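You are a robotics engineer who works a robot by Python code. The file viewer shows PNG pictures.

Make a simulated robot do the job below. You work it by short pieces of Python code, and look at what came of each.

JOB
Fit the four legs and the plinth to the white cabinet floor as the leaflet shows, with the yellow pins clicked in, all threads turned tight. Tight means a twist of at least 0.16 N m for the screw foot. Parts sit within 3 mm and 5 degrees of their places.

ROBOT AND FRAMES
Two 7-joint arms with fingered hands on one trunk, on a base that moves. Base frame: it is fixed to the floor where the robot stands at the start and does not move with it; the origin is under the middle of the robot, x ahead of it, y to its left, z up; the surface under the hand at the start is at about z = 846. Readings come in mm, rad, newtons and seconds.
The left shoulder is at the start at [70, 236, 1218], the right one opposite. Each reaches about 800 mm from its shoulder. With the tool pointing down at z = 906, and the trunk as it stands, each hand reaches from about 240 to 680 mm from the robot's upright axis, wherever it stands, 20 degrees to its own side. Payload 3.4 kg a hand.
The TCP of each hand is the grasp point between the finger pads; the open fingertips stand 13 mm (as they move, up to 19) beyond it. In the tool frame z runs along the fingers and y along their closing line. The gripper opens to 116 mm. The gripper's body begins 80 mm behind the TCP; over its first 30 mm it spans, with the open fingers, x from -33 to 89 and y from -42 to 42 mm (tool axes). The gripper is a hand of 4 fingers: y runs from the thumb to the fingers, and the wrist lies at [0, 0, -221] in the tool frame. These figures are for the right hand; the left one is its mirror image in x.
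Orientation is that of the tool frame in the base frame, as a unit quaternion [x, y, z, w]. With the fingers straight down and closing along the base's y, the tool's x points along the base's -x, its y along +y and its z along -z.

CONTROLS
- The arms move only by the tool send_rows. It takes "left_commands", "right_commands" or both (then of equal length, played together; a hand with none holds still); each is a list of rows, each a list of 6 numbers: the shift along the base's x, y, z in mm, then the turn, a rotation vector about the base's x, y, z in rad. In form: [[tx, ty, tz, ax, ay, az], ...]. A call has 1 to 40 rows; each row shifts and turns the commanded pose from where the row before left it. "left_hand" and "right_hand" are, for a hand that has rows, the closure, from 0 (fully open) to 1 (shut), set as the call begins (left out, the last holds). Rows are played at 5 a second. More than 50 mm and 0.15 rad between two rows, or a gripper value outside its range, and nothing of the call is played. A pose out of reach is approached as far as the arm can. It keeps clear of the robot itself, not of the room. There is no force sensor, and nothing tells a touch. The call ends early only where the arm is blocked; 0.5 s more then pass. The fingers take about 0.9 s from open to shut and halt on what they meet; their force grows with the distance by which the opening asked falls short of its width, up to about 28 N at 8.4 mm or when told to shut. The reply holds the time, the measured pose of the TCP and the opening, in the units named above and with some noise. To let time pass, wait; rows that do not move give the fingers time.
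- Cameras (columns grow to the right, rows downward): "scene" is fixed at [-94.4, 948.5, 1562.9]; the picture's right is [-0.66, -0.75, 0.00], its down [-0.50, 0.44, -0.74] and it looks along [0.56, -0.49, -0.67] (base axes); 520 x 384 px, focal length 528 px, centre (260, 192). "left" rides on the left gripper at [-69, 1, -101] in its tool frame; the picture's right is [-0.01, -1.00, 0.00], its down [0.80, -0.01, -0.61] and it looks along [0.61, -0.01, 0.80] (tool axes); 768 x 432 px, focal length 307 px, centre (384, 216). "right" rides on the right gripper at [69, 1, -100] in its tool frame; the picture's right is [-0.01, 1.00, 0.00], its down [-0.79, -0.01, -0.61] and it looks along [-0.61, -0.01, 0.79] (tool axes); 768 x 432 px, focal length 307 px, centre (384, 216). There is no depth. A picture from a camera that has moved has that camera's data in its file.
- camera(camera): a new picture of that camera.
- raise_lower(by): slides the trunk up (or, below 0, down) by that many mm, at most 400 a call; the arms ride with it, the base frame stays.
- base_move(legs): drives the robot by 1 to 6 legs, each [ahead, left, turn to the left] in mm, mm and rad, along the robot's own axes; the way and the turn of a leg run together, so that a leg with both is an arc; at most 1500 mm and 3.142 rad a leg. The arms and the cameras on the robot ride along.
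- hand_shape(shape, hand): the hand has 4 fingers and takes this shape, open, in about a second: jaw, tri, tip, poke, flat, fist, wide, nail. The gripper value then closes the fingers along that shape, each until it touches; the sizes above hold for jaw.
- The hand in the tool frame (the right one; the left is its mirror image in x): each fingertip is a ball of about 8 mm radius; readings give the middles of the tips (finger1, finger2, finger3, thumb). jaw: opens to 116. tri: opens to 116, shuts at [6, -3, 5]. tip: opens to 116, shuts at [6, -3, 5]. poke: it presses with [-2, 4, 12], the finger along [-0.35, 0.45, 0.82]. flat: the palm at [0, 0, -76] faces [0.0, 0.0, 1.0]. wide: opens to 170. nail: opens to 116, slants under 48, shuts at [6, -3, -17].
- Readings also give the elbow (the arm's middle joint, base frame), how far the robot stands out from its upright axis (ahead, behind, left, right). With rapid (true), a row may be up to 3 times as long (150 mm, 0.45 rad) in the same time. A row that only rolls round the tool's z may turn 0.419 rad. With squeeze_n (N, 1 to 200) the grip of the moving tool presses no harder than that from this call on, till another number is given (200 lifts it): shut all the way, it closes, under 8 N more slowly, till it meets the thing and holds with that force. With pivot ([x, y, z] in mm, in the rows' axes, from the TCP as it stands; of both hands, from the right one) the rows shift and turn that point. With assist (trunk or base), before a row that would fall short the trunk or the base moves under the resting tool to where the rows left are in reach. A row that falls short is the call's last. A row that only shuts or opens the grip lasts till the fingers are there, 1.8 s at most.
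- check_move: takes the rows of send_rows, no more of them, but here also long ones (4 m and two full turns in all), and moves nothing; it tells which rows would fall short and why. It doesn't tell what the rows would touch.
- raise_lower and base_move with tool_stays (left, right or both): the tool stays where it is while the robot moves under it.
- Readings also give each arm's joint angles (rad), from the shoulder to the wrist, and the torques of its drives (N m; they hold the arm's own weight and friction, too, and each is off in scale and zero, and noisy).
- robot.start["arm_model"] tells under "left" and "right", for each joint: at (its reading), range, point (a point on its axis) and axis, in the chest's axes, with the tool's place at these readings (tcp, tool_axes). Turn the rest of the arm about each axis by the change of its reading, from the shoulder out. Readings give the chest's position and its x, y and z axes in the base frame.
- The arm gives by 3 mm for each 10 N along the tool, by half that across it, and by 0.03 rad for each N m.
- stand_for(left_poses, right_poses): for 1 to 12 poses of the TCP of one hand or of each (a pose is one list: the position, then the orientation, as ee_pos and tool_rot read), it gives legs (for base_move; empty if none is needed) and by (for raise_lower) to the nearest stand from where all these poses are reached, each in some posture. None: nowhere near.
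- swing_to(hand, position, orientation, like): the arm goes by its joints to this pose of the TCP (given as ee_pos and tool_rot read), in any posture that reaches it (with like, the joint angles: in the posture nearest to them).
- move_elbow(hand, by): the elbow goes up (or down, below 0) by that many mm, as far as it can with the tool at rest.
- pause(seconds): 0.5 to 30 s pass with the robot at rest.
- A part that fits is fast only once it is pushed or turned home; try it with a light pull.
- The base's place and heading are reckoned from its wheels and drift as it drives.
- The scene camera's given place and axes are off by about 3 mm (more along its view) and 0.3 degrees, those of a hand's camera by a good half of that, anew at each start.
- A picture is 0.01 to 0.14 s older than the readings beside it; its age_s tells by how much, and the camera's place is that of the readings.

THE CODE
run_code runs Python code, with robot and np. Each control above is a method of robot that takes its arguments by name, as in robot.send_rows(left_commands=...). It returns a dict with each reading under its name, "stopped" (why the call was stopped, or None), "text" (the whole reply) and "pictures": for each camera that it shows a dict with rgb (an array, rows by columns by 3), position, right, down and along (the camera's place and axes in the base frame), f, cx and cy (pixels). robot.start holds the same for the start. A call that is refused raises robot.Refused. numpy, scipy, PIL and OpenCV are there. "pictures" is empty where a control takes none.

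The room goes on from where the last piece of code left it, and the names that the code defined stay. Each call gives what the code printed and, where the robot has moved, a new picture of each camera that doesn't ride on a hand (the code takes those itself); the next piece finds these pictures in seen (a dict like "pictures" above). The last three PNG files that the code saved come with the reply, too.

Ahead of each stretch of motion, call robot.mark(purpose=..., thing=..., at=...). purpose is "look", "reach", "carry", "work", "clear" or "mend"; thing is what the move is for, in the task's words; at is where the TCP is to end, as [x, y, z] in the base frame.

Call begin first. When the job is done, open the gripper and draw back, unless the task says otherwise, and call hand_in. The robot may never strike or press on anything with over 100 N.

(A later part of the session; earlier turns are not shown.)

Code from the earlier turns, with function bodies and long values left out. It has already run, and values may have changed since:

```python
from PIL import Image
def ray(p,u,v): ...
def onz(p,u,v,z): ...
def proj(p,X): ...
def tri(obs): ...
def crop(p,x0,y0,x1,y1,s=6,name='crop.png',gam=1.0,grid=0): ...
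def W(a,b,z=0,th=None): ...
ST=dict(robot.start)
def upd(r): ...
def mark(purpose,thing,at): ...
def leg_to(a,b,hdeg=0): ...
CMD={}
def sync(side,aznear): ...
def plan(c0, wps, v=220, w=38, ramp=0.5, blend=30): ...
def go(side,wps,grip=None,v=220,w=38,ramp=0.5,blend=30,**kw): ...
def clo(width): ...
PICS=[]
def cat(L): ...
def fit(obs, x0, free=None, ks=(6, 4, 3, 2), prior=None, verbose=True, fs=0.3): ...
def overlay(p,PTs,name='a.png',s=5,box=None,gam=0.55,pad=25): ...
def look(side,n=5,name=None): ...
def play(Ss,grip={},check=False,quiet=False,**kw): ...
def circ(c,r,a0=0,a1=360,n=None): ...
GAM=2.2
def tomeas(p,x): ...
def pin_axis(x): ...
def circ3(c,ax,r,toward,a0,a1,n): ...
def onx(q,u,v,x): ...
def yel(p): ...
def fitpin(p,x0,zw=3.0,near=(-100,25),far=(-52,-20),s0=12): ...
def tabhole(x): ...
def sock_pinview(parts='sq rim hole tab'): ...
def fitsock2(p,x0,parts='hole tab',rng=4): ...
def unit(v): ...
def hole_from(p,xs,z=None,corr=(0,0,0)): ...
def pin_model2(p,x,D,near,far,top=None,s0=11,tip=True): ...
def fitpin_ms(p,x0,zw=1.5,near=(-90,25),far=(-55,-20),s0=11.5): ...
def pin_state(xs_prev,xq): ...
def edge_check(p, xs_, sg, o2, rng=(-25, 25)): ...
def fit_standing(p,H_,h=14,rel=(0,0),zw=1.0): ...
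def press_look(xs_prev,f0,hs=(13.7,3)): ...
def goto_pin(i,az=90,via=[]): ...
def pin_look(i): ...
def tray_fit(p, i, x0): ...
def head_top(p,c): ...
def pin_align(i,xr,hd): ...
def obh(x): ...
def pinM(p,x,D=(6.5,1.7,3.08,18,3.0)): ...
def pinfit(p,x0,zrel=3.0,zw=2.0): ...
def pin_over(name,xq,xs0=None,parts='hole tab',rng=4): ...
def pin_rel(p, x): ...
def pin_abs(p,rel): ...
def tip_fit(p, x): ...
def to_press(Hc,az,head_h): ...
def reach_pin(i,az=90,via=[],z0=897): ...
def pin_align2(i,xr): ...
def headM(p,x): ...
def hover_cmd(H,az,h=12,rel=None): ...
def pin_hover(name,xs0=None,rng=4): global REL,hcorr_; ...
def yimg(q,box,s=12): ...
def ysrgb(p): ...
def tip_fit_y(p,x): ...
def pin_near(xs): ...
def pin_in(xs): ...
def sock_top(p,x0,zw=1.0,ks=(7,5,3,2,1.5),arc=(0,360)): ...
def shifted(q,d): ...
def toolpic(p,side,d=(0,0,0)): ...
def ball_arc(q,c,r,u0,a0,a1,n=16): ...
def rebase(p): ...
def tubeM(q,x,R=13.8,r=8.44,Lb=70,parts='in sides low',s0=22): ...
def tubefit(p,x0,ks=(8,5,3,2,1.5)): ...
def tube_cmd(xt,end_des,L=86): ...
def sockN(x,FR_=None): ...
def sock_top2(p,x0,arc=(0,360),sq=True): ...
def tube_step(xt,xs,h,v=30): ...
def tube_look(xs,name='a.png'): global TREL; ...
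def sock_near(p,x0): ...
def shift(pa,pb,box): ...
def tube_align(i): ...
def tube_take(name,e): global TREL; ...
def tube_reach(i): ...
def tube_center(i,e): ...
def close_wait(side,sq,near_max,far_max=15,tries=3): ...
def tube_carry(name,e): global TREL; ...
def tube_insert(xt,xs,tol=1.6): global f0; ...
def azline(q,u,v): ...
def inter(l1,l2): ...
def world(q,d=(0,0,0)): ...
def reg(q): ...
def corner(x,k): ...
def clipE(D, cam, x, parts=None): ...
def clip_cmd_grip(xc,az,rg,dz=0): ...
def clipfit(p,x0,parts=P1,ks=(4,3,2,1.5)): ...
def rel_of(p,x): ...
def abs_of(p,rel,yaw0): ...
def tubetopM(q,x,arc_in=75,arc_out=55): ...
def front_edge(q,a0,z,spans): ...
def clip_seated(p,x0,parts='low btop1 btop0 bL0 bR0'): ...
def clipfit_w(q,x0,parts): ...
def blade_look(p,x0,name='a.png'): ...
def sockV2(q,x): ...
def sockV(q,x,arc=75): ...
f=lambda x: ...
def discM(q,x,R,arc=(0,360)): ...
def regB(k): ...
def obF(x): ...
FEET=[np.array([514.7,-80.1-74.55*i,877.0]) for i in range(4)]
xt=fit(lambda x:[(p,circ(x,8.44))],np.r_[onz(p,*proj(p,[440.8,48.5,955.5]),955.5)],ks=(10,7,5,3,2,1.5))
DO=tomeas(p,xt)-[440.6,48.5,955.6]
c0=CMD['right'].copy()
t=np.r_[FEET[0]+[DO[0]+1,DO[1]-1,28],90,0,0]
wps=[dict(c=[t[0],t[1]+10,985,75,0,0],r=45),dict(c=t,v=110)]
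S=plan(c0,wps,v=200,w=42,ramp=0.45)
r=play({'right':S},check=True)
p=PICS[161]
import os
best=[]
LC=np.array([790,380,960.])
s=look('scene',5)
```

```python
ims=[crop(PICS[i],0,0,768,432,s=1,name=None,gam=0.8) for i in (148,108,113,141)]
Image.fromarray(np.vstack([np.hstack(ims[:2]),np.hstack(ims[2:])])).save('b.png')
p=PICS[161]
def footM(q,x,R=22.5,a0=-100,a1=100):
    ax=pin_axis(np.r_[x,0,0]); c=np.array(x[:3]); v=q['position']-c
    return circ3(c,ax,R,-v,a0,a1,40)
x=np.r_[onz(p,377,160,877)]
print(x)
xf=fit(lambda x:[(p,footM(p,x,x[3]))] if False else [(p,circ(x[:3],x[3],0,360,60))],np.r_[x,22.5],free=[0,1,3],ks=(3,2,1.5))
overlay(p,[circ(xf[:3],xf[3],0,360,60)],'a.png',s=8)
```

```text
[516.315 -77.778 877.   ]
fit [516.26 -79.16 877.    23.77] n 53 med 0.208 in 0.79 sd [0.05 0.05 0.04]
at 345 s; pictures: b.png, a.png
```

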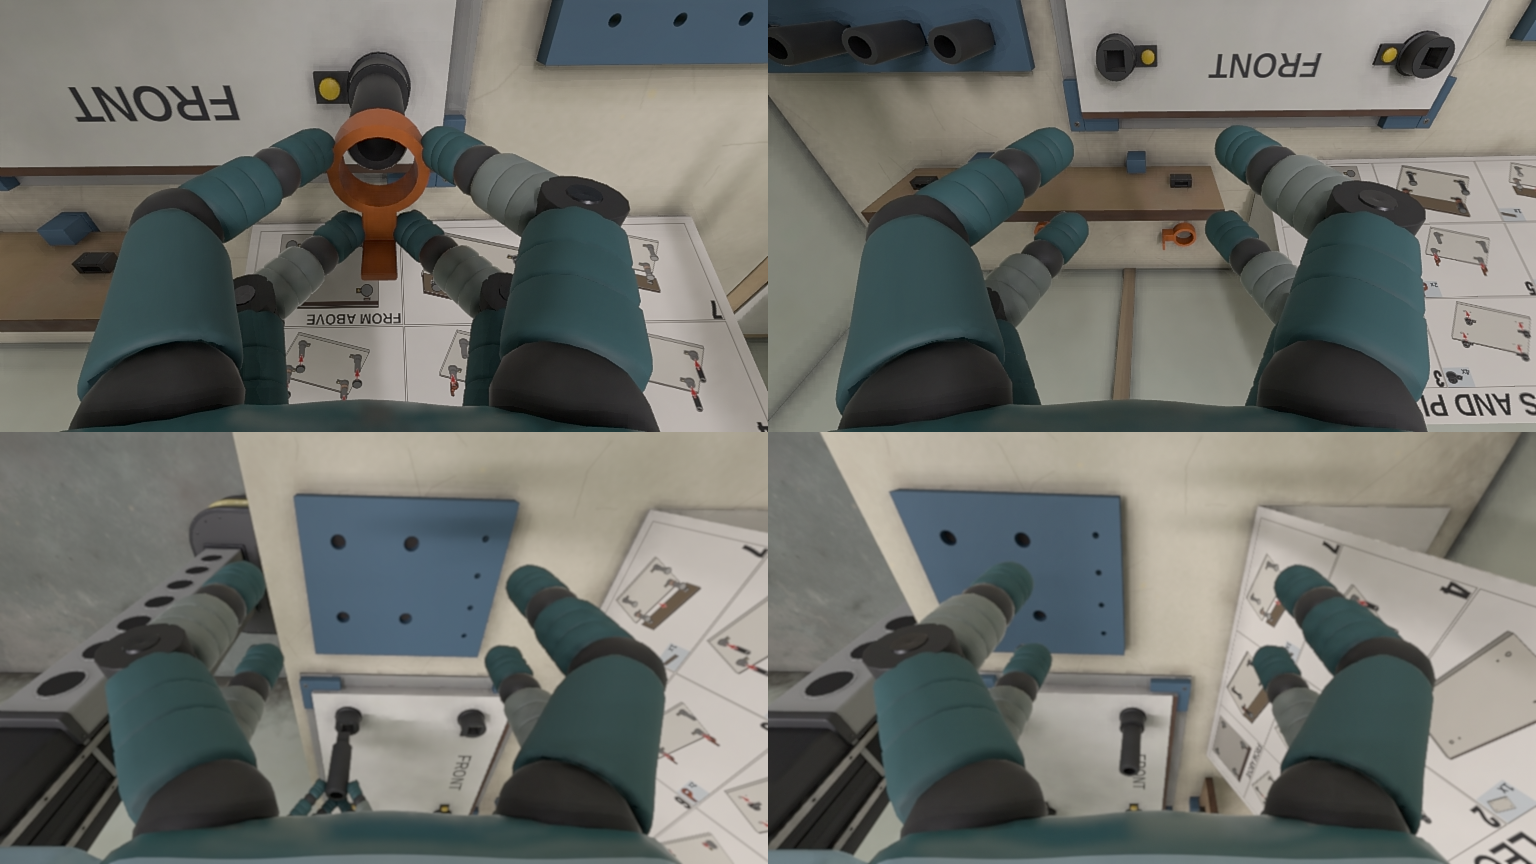

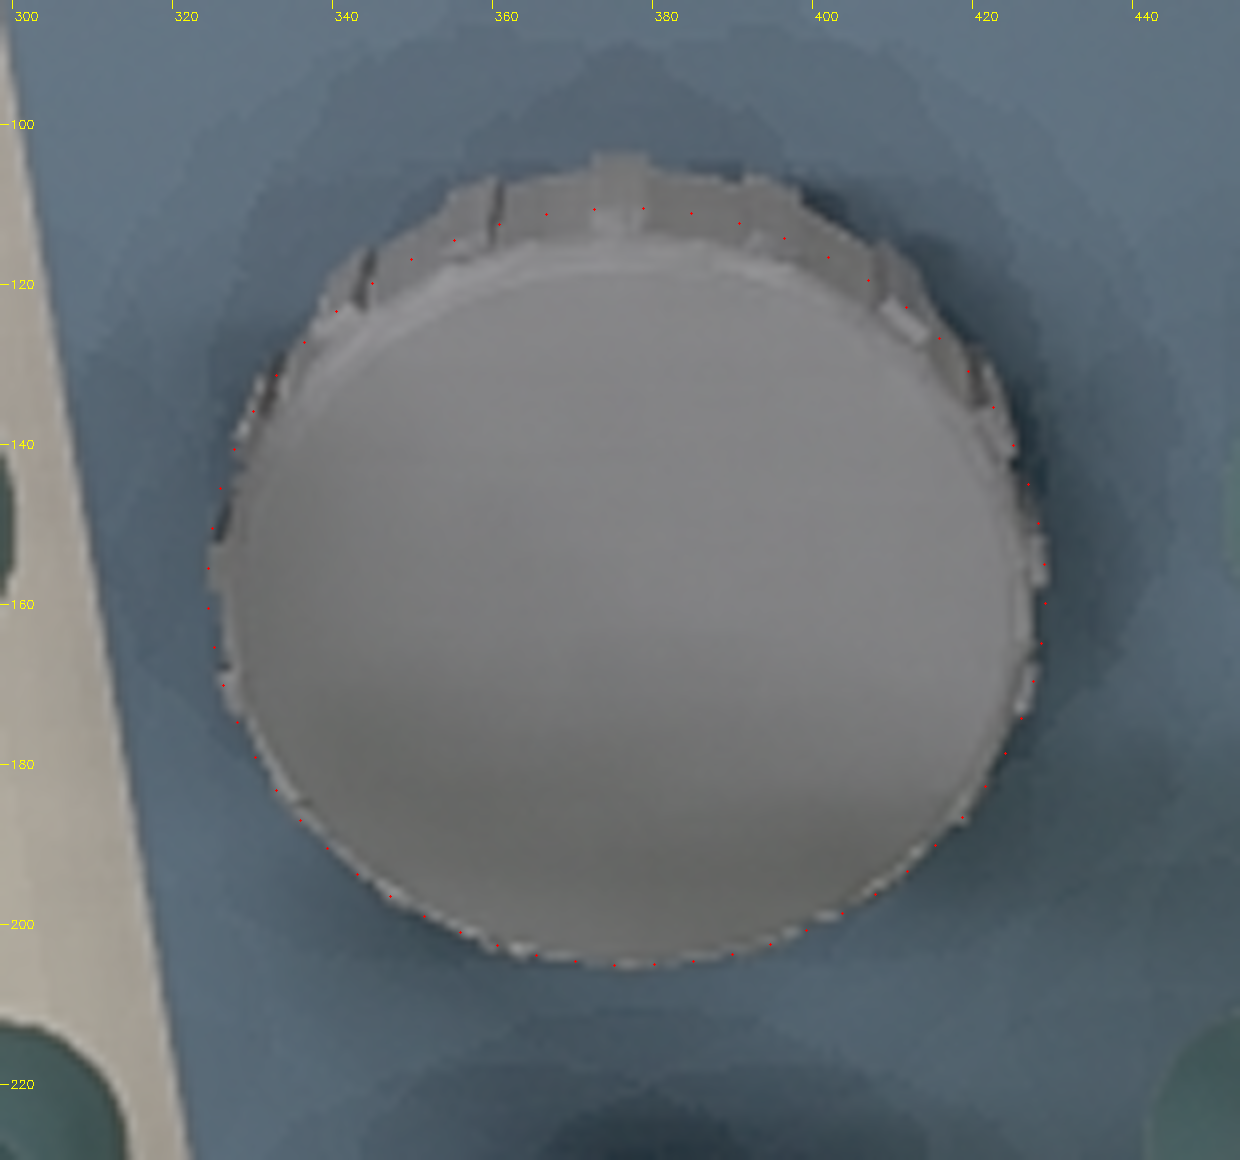

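```python
mark('reach','screw foot',W(516.3,-79.8,876))
go('right',[[516.3,-79.8,876,90,0,0]],v=70,ramp=0.4)
p2=look('right',5)
x2=fit(lambda x:[(p2,circ(x[:3],x[3],-170,-10,40))],np.r_[516.3,-79.3,877,23.5],free=[0,1],ks=(4,3,2))
overlay(p2,[circ(x2[:3],23,0,360,60),circ(x2[:3]-[0,0,12],23,0,180,30)],'a.png',s=6,pad=50)
print(np.round(ST['right_fingertips'],1))
```

```text
right cmd [516.3 -79.8 876.   90.    0.    0. ] meas-cmd [-2.1  0.   0.6] rot [ 0.07 -0.09  0.13] grip 53.6 t 346.6
   q [1.306, 1.347, -1.658, 1.908, 1.396, -1.264, 0.586] tau [7.88, 2.1, 6.63, 1.22, -0.08, 0.19, -0.12]
pic 163 right off [-2.1  0.   1.3] rot [ 0.11 -0.03  0.09]
fit [517.56 -77.57 877.    23.5 ] n 39 med 0.285 in 0.85 sd [0.12 0.09]
[[ 18.6  35.3   5. ]
 [-19.   35.2   3.9]
 [-19.3 -35.    5.4]
 [ 18.9 -34.5   5.5]]
at 347 s; pictures: scene, a.png
```

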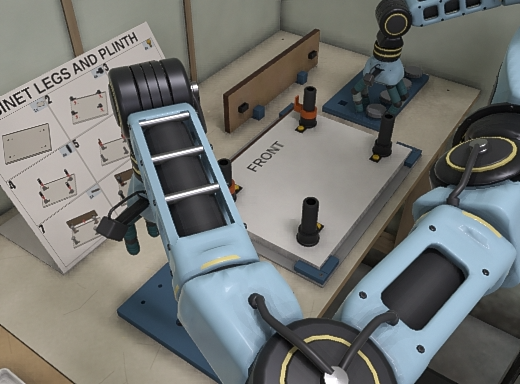

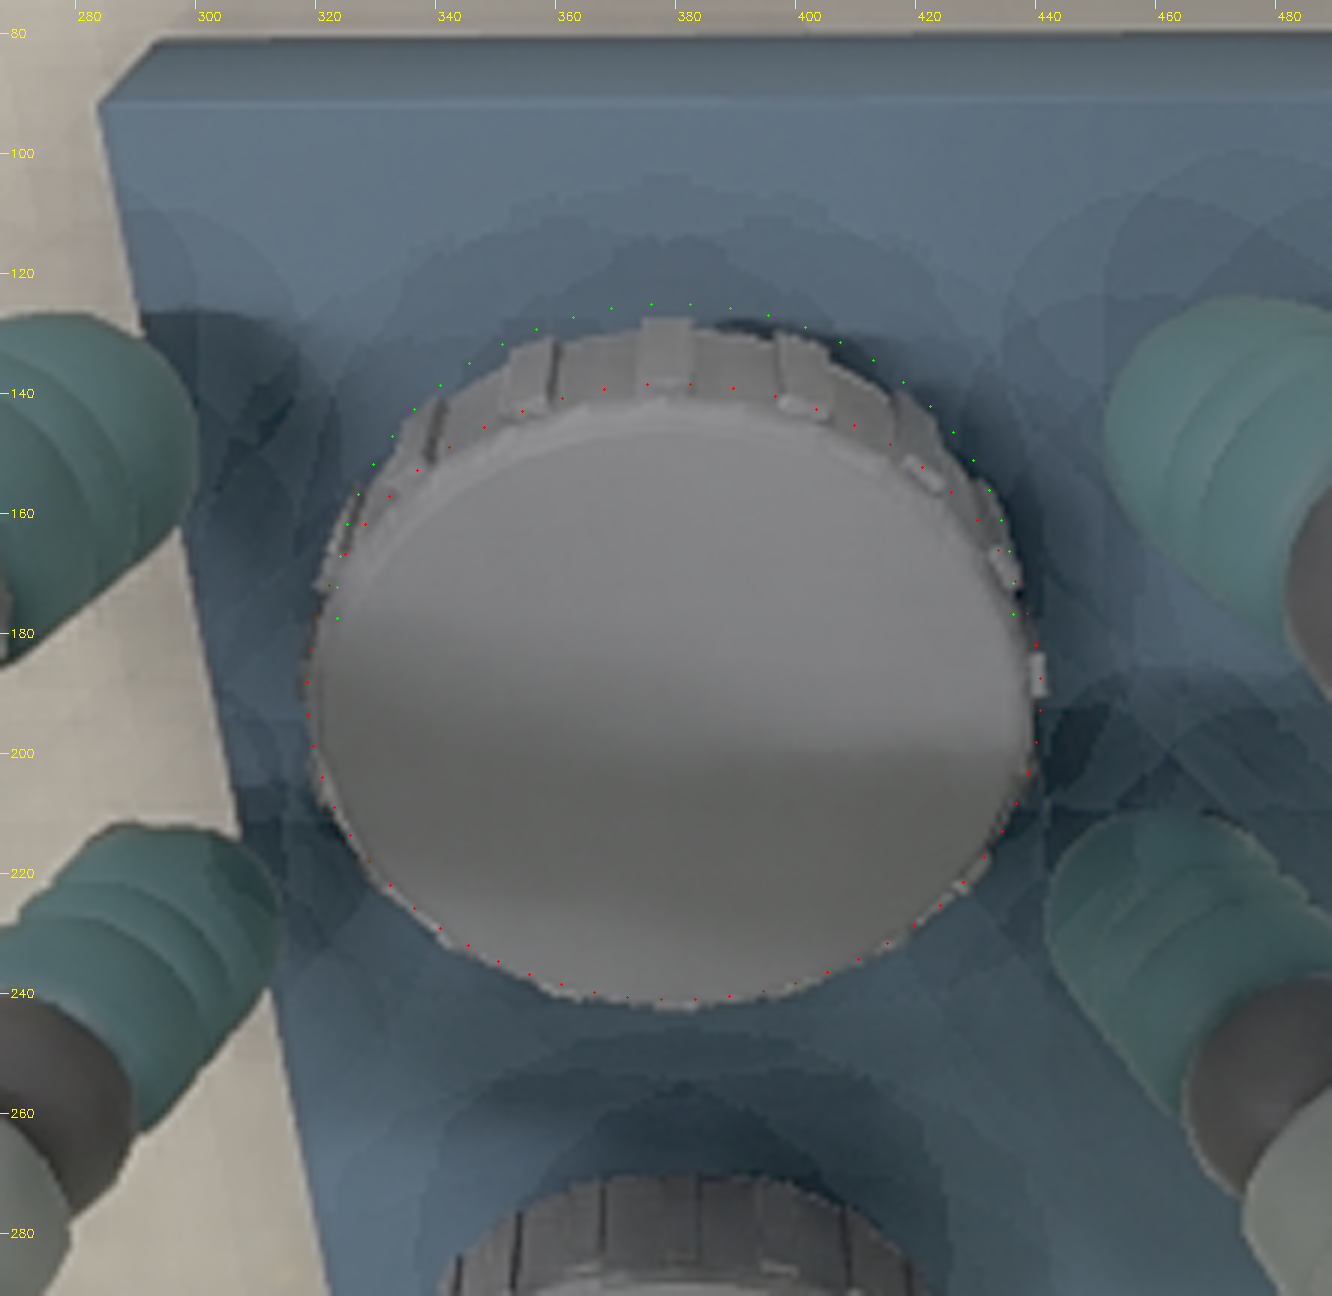

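```python
pw,p2w=world(p),world(p2)
print(p['off'],p2['off'])
def obsF(x): return [(pw,circ(x[:3],x[3],-175,-5,50)),(p2w,circ(x[:3],x[3],-175,-5,50))]
# rib features
for nm,a,b in [('near rib bottom',(376,103.5),(378.3,127.5)),('near rib top out',(375.7,110.5),(378.3,138)),('right rib near end',(428.7,151.7),(440.8,183.3)),('right rib far end',(428.7,157.7),(440.8,190.5)),('far edge',(377,205.3),(380,242.6)),('chamfer',(376,118.5),(378.5,146.3)),('tray corner',(297,74.3),(283.7,92))]:
    X,e=tri([(pw,*a),(p2w,*b)]); print(nm,np.round(X,1),e)
for z in (877,875,873,871):
    A=[onz(q,*u,z) for q,u in ((pw,(324.3,155.5)),(pw,(429.2,155)),(p2w,(317.5,187)),(p2w,(441.8,187)),(pw,(377,205.3)),(p2w,(380,242.6)))]
    print(z,np.round(np.array(A)[:,:2],1).tolist())
```

```text
[-1.676  1.959 -0.787] [-2.05   0.041  1.282]
near rib bottom [515.3 -46.6 888.8] [array([ 0.77, -0.06]), array([-0.96,  0.08])]
near rib top out [515.3 -46.7 896.2] [array([ 0.91, -0.08]), array([-1.15,  0.1 ])]
right rib near end [535.9 -66.3 887.8] [array([ 0.07, -0.03]), array([-0.08,  0.03])]
right rib far end [536.  -68.4 889. ] [array([ 0.08, -0.03]), array([-0.1 ,  0.04])]
far edge [515.  -92.9 887.6] [array([ 1.  , -0.07]), array([-1.19,  0.09])]
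chamfer [515.3 -50.9 892.3] [array([ 0.84, -0.07]), array([-1.05,  0.08])]
tray corner [482.9 -41.9 867.5] [array([1.34, 1.23]), array([-1.66, -1.45])]
877 [[491.2, -73.1], [538.0, -73.1], [492.1, -74.2], [538.8, -74.5], [514.2, -100.5], [515.2, -102.5]]
875 [[490.8, -74.0], [538.3, -74.1], [491.6, -75.4], [539.3, -75.7], [514.2, -101.9], [515.2, -104.3]]
873 [[490.3, -75.0], [538.6, -75.1], [491.1, -76.6], [539.7, -77.0], [514.1, -103.3], [515.1, -106.2]]
871 [[489.9, -76.0], [539.0, -76.1], [490.5, -77.9], [540.2, -78.3], [514.0, -104.7], [515.1, -108.0]]
at 347 s; pictures: none, as the robot has not moved
```

```python
ims=[crop(q,260,40,580,340,s=4,name=None,gam=0.6,grid=20) for q in (p,p2)]
Image.fromarray(ims[0]).save('a.png');Image.fromarray(ims[1]).save('b.png')
```

```text
at 347 s; pictures: a.png, b.png
```

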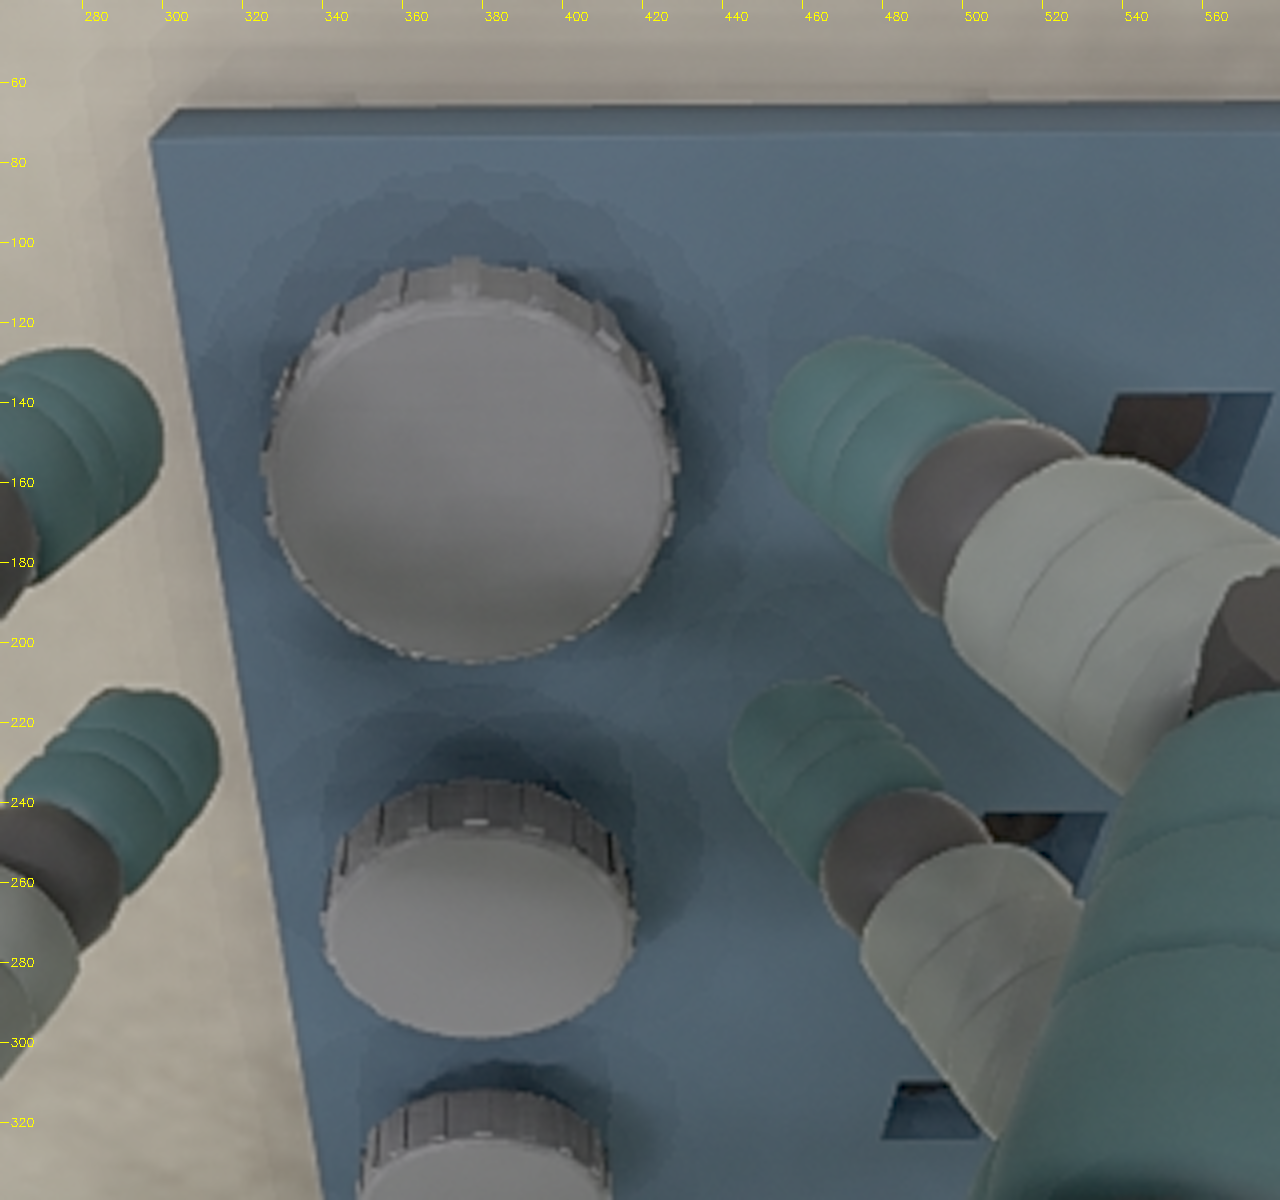

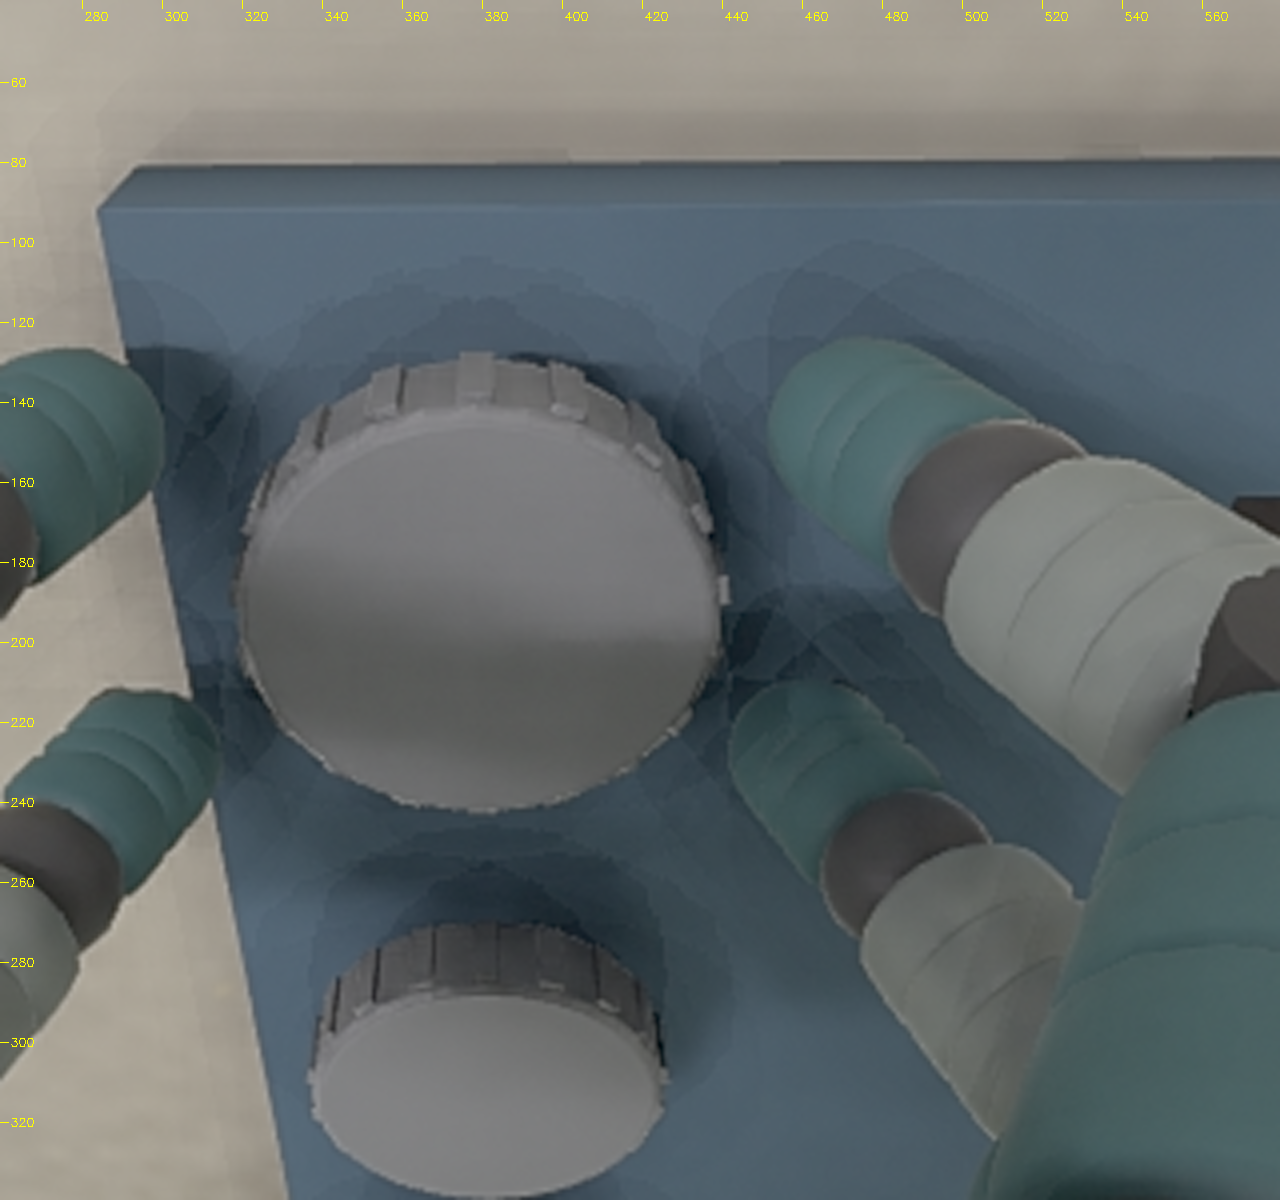

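```python
def shifted(q,d): 
    q2=dict(q); q2['position']=q['position']+np.array(d); return q2
def far(q,c,R,a=80,n=36):
    v=q['position']-np.array(c); return circ3(np.array(c,float),np.array([0,0,-1.]),R,-v,-a,a,n)
for q in (p,p2): q['lin%.2f'%GAM]=(q['f32']/255)**GAM
for dz in (0,-1,-2):
    def obs(x):
        pa=shifted(p,[x[6],x[7],dz]); c0=x[:3]; c1=np.r_[x[4],x[5],x[2]]
        return [(pa,far(pa,c0,x[3],88)),(p2,far(p2,c0,x[3],85)),(pa,far(pa,c1,x[3],85)),(p2,far(p2,c1,x[3],85))]
    xx=fit(obs,[517.5,-78,877,23.3,517,-152.5,1.2,1.5],ks=(3,2,1.5,1.5))
    print(dz,'spacing',xx[1]-xx[5])
print(FEET)
```

```text
fit [ 517.4   -78.8   876.06   23.26  517.36 -154.03    1.24    1.66] n 143 med 0.18 in 0.94 sd [0.06 0.58 0.76 0.17 0.06 1.09 0.06 0.23]
0 spacing 75.22992755071371
fit [ 517.46  -76.52  879.45   22.46  517.42 -149.15    1.19    1.62] n 143 med 0.18 in 0.94 sd [0.06 0.56 0.73 0.16 0.06 1.05 0.06 0.22]
-1 spacing 72.63032269955436
fit [ 517.52  -74.26  882.83   21.66  517.49 -144.3     1.15    1.57] n 143 med 0.182 in 0.94 sd [0.05 0.55 0.71 0.16 0.06 1.02 0.06 0.21]
-2 spacing 70.04147217915019
[array([514.7, -80.1, 877. ]), array([ 514.7 , -154.65,  877.  ]), array([ 514.7, -229.2,  877. ]), array([ 514.7 , -303.75,  877.  ])]
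at 347 s; pictures: none, as the robot has not moved
```

```python
def onb(q,u,v,b):
    d=ray(q,u,v); return q['position']+d*(b-q['position'][1])/d[1]
for nm,uv,b in [('rib top',(378.3,138),-54.7),('rib bot',(378.3,127.5),-54.7),('rim bot',(387,129.5),-55.7),('rim top',(387,142),-55.7),('f1 rib top',(379.3,286.5),-129.7),('f1 rib bot',(379.3,270),-129.7)]:
    print(nm,np.round(onb(p2,*uv,b),1))
```

```text
rib top [517.3 -54.7 876.2]
rib bot [517.2 -54.7 866.9]
rim bot [520.4 -55.7 866.3]
rim top [520.2 -55.7 877.3]
f1 rib top [ 516.6 -129.7  877.2]
f1 rib bot [ 516.5 -129.7  866.6]
at 347 s; pictures: none, as the robot has not moved
```

```python
mark('reach','screw foot',W(517.3,-78.6,876.2))
S=np.array([CMD['right'],[517.3,-78.6,876.2,90,0,0],[517.3,-78.6,876.2,90,0,0],[517.3,-78.6,876.2,90,0,0]])
play({'right':S},{'right':1.0},squeeze_n=12)
f=np.array(ST['right_fingertips']); print(np.round(f,1))
p3=look('right',5)
crop(p3,260,60,500,300,s=5,name='a.png',gam=0.6,grid=20)
```

```text
right cmd [517.3 -78.6 876.2  90.    0.    0. ] meas-cmd [-2.9  0.4 -1.5] rot [ 0.07 -0.09  0.13] grip 28.8 t 347.9
   q [1.304, 1.346, -1.658, 1.908, 1.395, -1.262, 0.59] tau [7.68, 2.36, 6.21, 0.93, 0.01, 0.17, -0.1]
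[[ 19.5  21.9   5.3]
 [-19.2  23.9   6.3]
 [-18.8 -24.6   5.2]
 [ 19.4 -22.4   5. ]]
pic 164 right off [-3.5  0.5 -0.5] rot [0.17 0.   0.06]
at 348 s; pictures: scene, a.png
```

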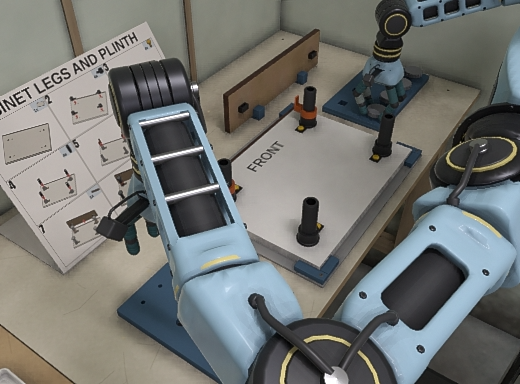

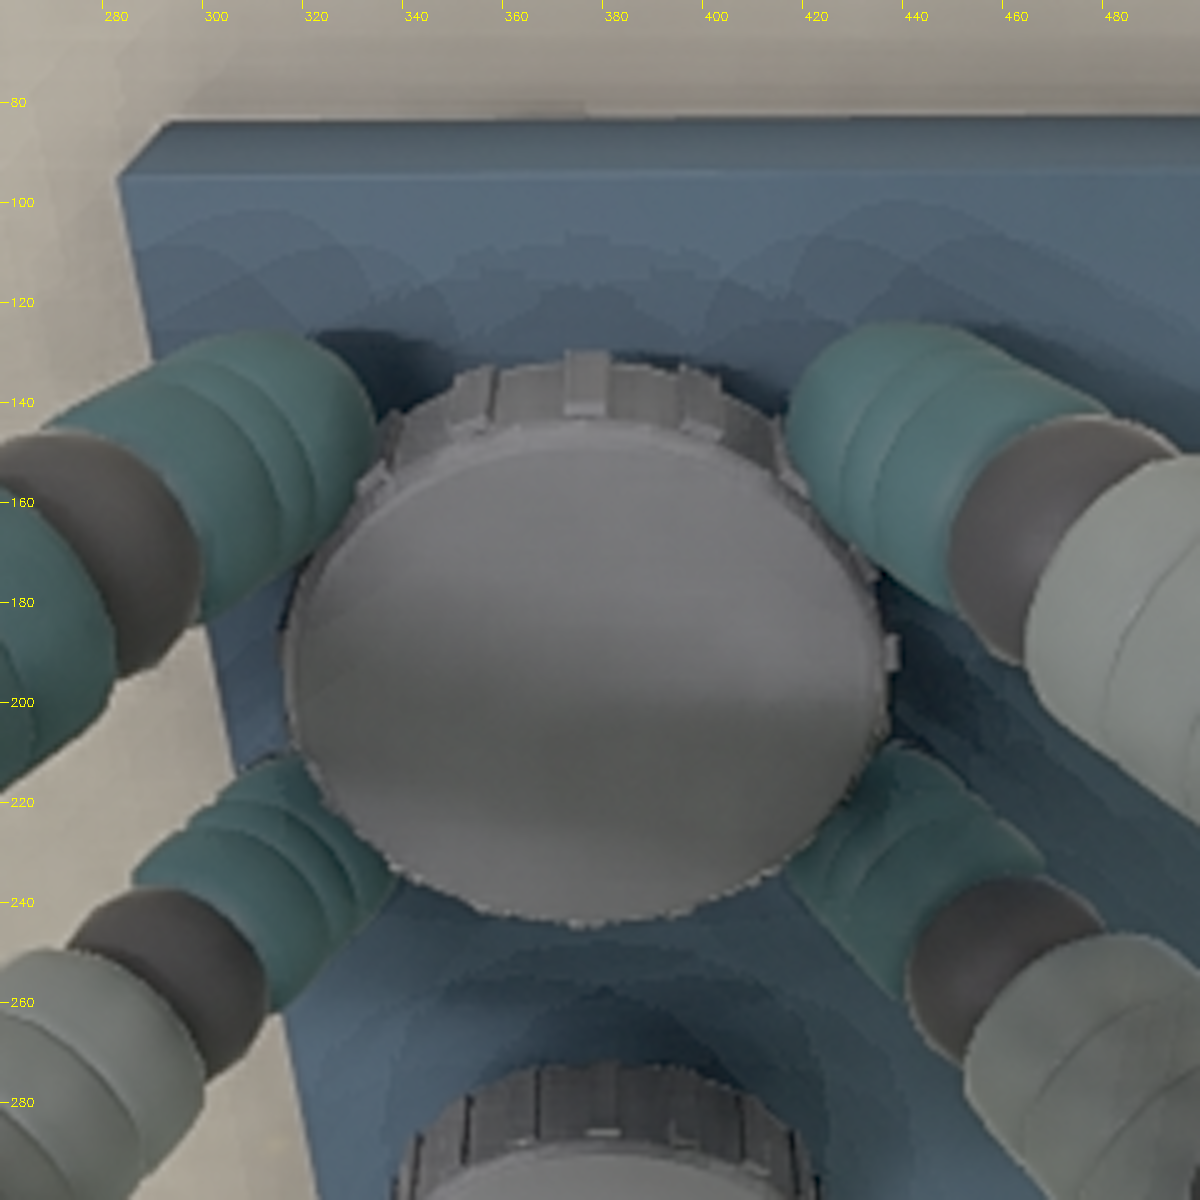

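```python
c=CMD['right'].copy()
wps=[dict(c=[c[0],c[1],915,90,0,0],v=70,r=12),dict(c=[535,-10,1030,135,0,0],r=50),[627.5,358,1041,300,0,0]]
S=plan(c,wps,v=220,w=41,ramp=0.5); S=np.r_[S[:1],S]; print(len(S))
r=play({'right':S},check=True); print(r['text'][:600])
```

```text
32
31 rows: every row is in reach
right fingertips at the last pose, as now bent (base frame): [[518.0, 470.0, 1035.0], [490.0, 496.0, 1034.0], [524.0, 530.0, 1035.0], [550.0, 502.0, 1035.0]]
every row is in reach
right fingertips at the last pose, as now bent (base frame): [[518.0, 470.0, 1035.0], [490.0, 496.0, 1034.0], [524.0, 530.0, 1035.0], [550.0, 502.0, 1035.0]]
at 348 s; pictures: scene
```

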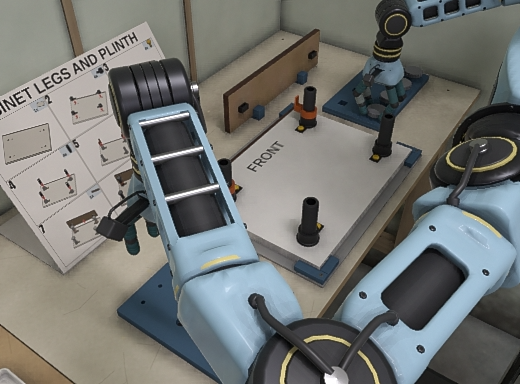

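```python
mark('carry','screw foot',W(627.5,358,1041))
play({'right':S})
print(np.round(ST['right_fingertips'],1))
p4=look('right',5); l4=look('left',5)
crop(p4,220,20,540,300,s=4,name='a.png',gam=0.6,grid=20)
crop(l4,300,200,600,432,s=4,name='b.png',gam=0.6,grid=20)
```

```text
right cmd [ 627.5  358.  1041.   300.     0.     0. ] meas-cmd [-1.3  0.5 -3.1] rot [ 0.07  0.09 -0.01] grip 27.9 t 355.7
   q [1.634, -0.157, -1.51, 0.852, 1.583, -1.648, -2.655] tau [15.44, 0.24, 4.99, -0.04, -0.06, 0.21, -0.14]
[[ 18.8  20.7   4.4]
 [-19.5  21.9   4.6]
 [-18.8 -21.7   3.4]
 [ 19.  -19.2   3. ]]
pic 165 right off [-1.1  1.3 -2.7] rot [0.02 0.04 0.02]
pic 166 left off [-1.3 -0.4  0.2] rot [-0.01 -0.17 -0.05]
at 356 s; pictures: scene, a.png, b.png
```

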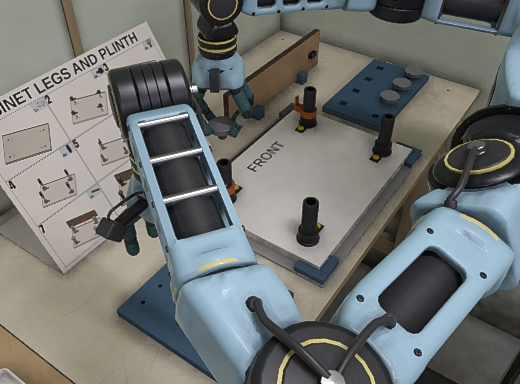

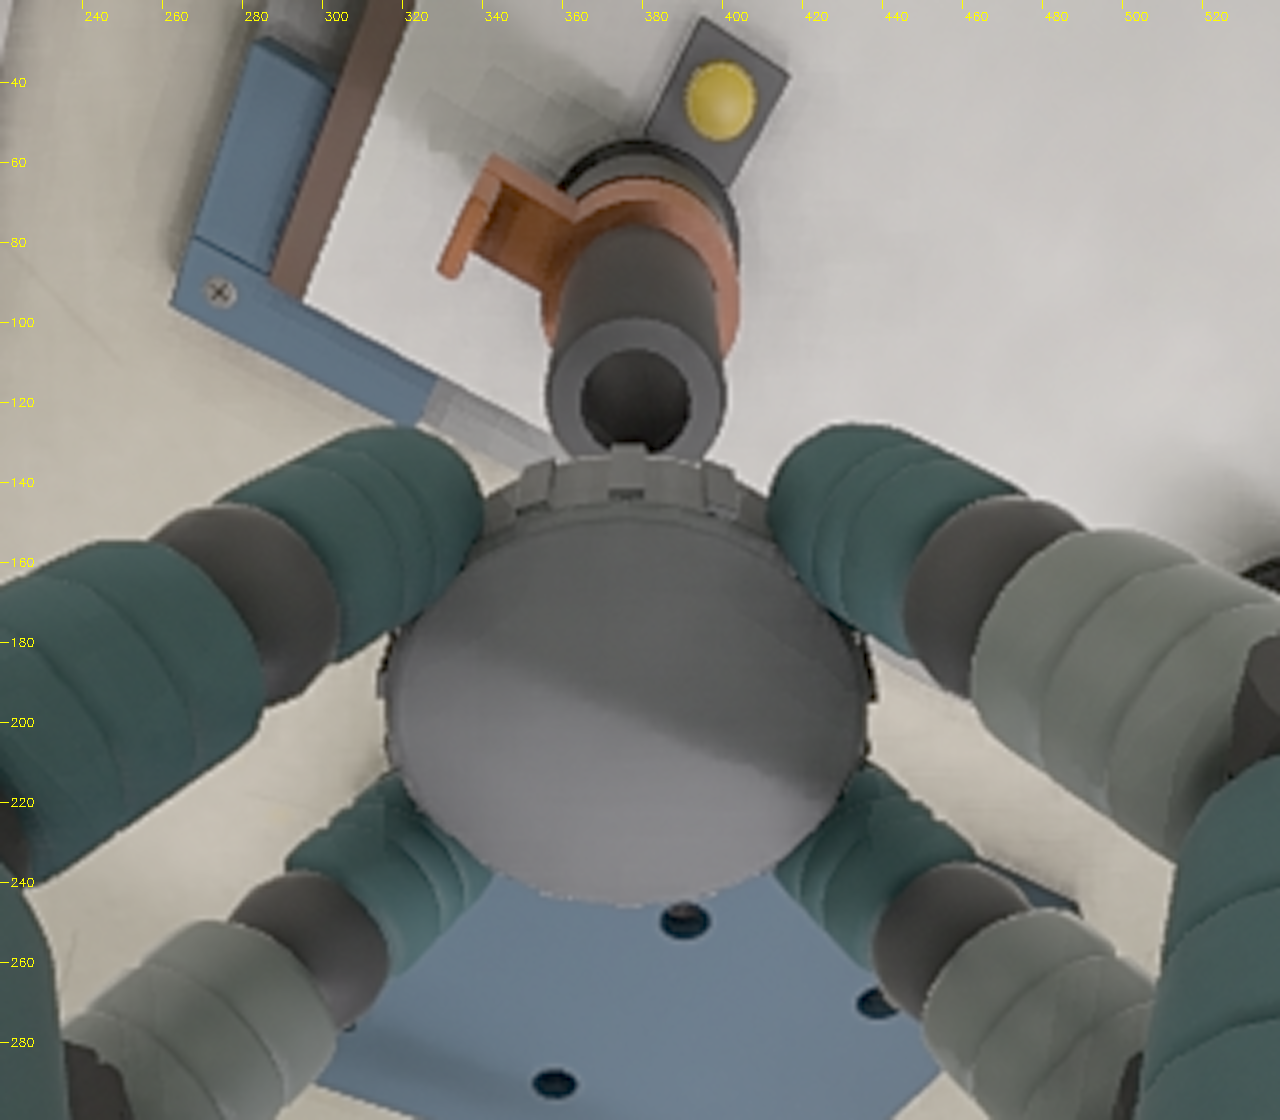

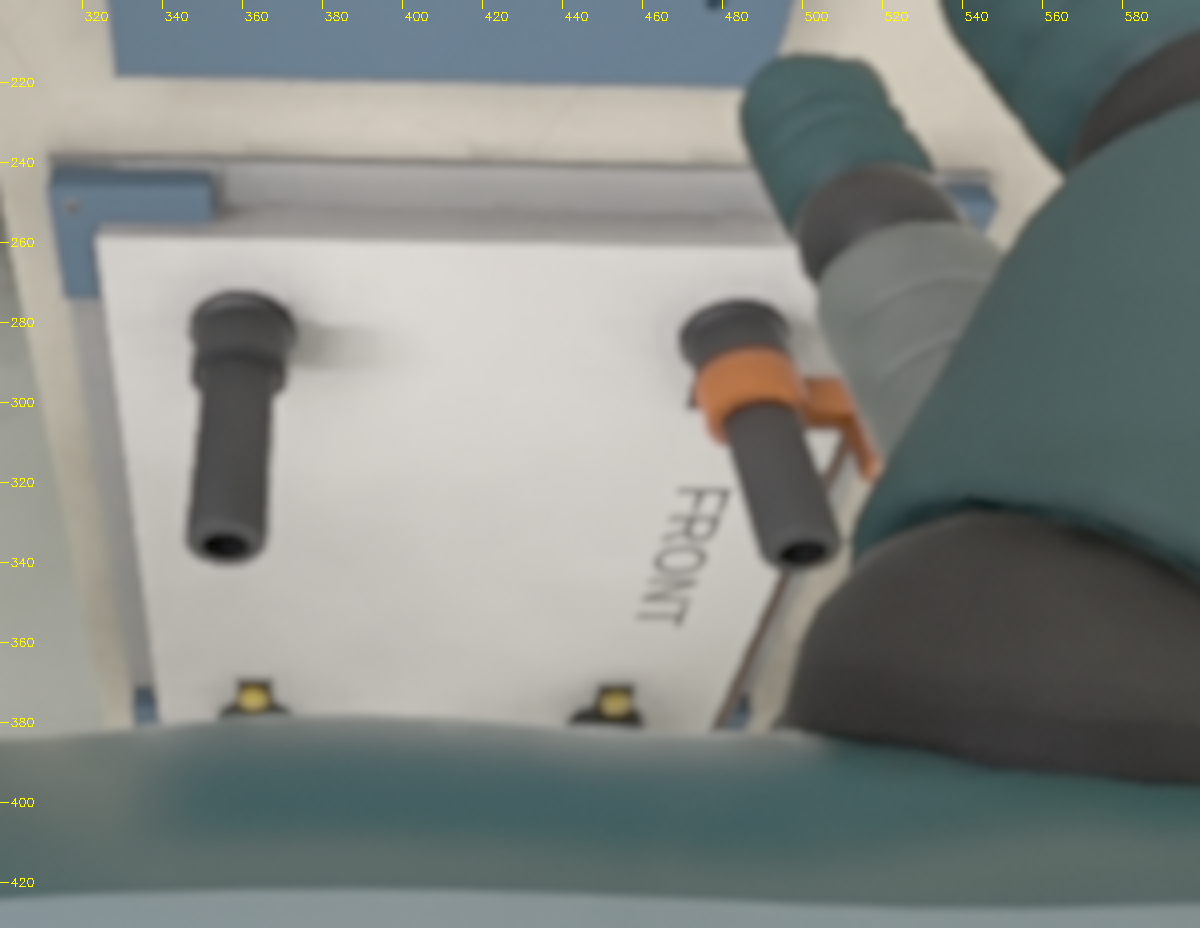

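```python
s4=look('scene',10)
crop(s4,195,100,260,200,s=12,name='b.png',gam=0.7,grid=10)
xt=fit(lambda x:[(p4,circ3(np.array(x[:3]),np.array([0,0,-1.]),8.44,p4['position']-x[:3],-130,130,40))],[627.5,358,957],ks=(4,3,2,1.5))
crop(p4,300,110,460,260,s=9,name='a.png',gam=0.8,grid=10)
```

```text
fit [627.66 358.41 956.74] n 40 med 0.049 in 1.0 sd [0.03 0.06 0.19]
at 356 s; pictures: b.png, a.png
```

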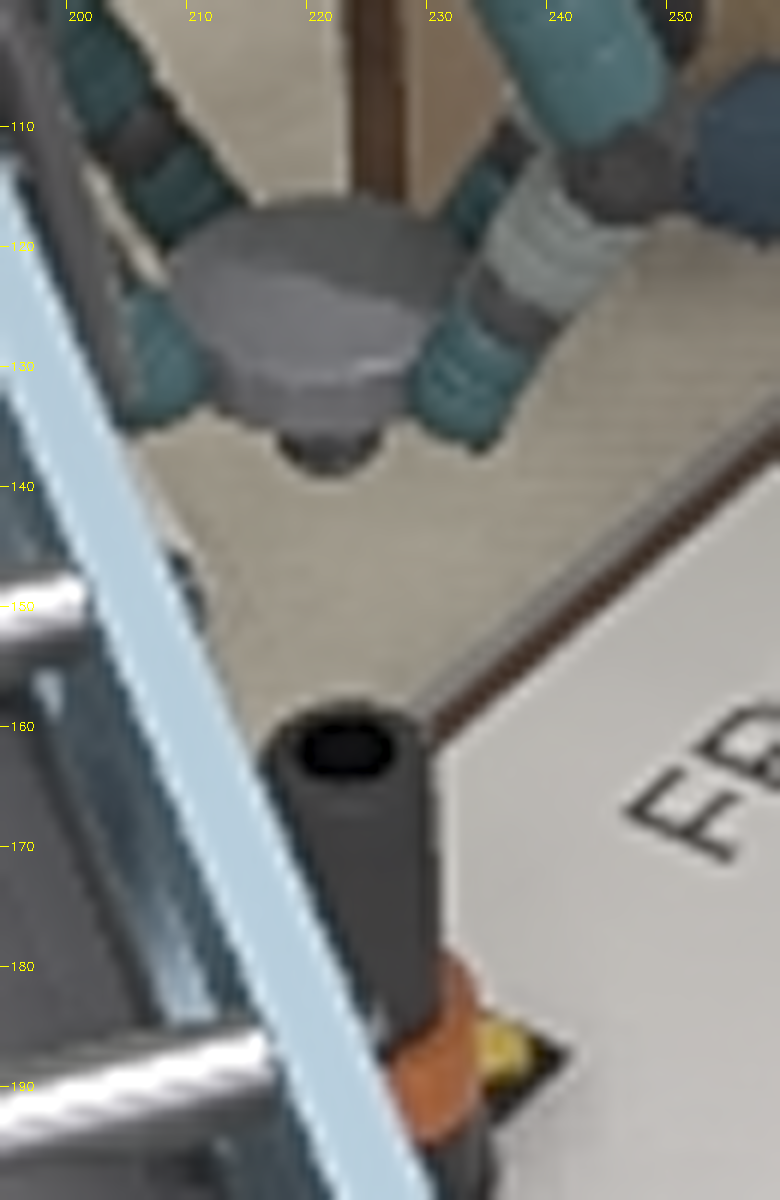

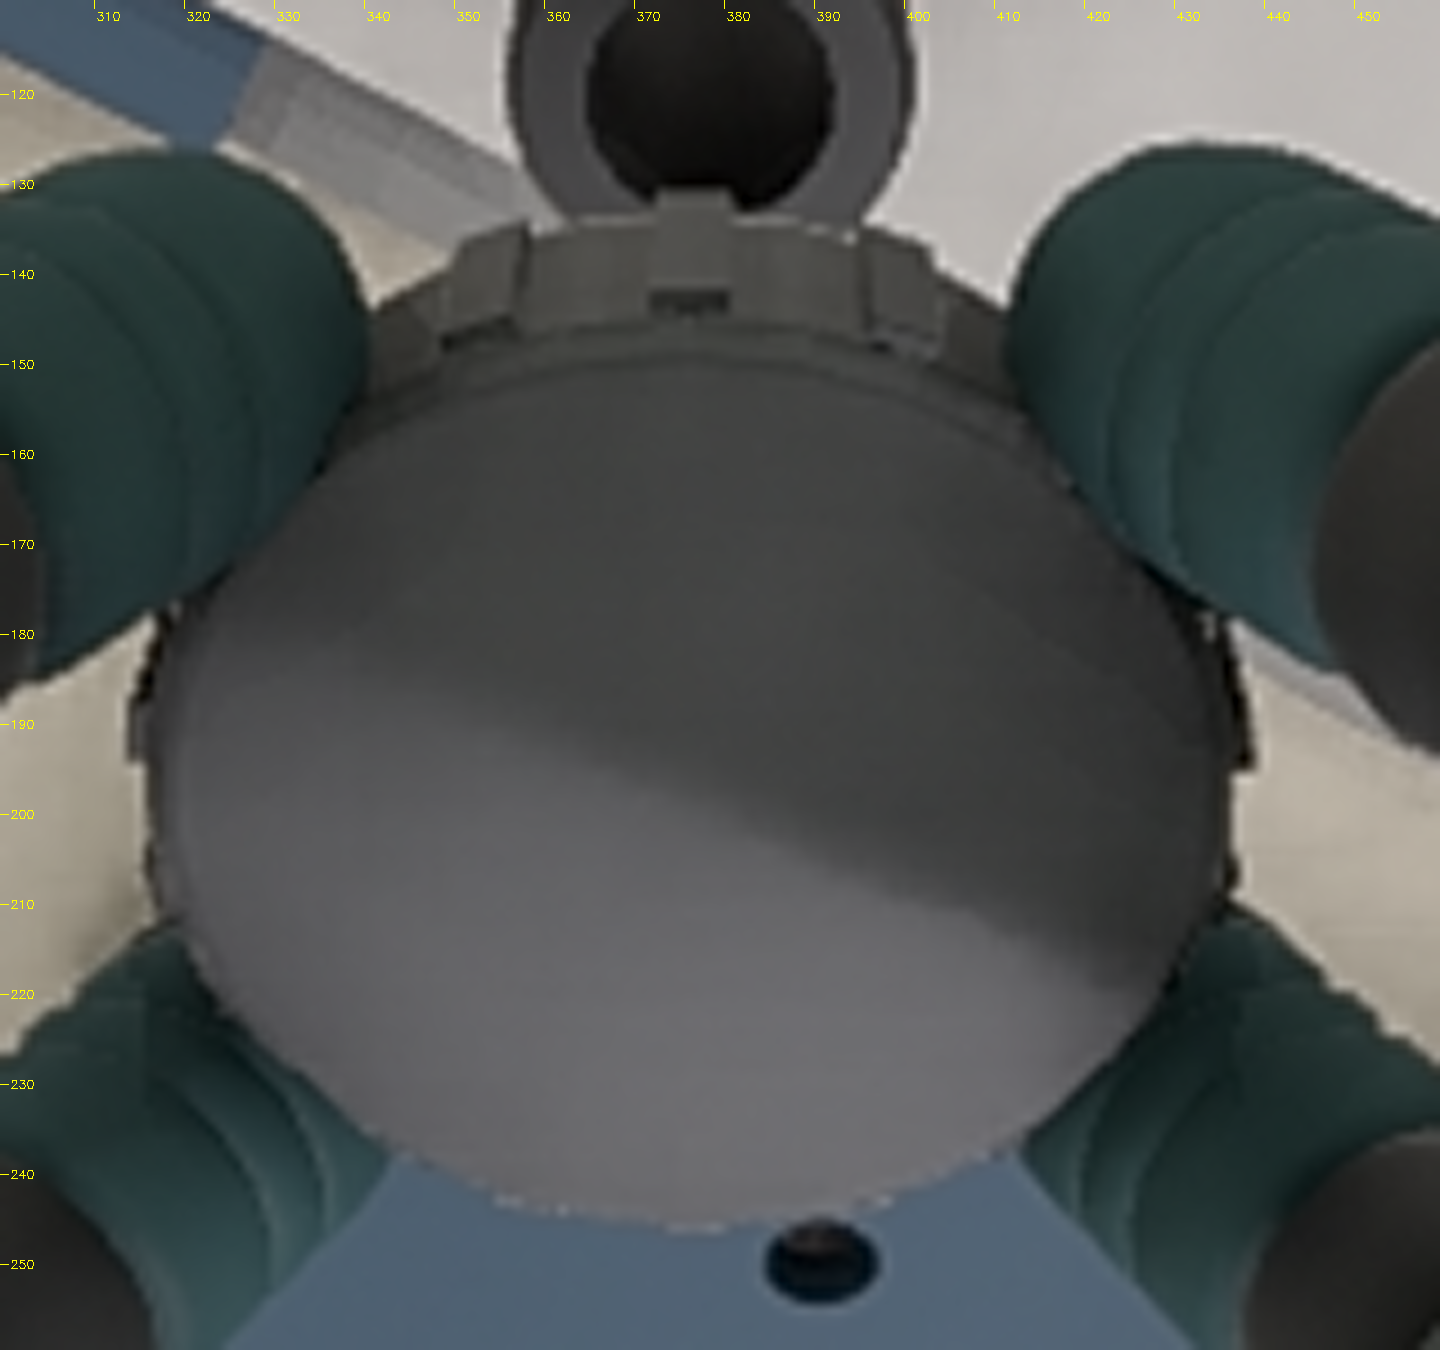

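```python
def discM(q,x,D,rib=None):
    # x: top centre, tilt a,b ; D: Rtop,Rrim,dc,H
    ax=pin_axis(x); c=np.array(x[:3]); v=q['position']-c
    L=[circ3(c,ax,D[0],v,-42,42,22), circ3(c+ax*D[2],ax,D[1],v,-36,36,16), circ3(c,ax,D[0],v,135,225,24),
       circ3(c+ax*D[2],ax,D[1],v,95,112,6),circ3(c+ax*D[2],ax,D[1],v,-112,-95,6)]
    return cat(L)
x2=fit(lambda x:[(p2,discM(p2,np.r_[x[:3],0,0],x[3:]))],[517.4,-78.5,877.5,21.6,23,1.5,12],free=[0,1,3,4,5],ks=(3,2,1.5))
overlay(p2,[discM(p2,np.r_[x2[:3],0,0],x2[3:])],'a.png',s=9)
```

```text
fit [517.42 -79.08 877.5   21.84  23.17   1.45  12.  ] n 68 med 0.222 in 0.87 sd [0.05 0.05 0.04 0.05 0.13]
at 356 s; pictures: a.png
```

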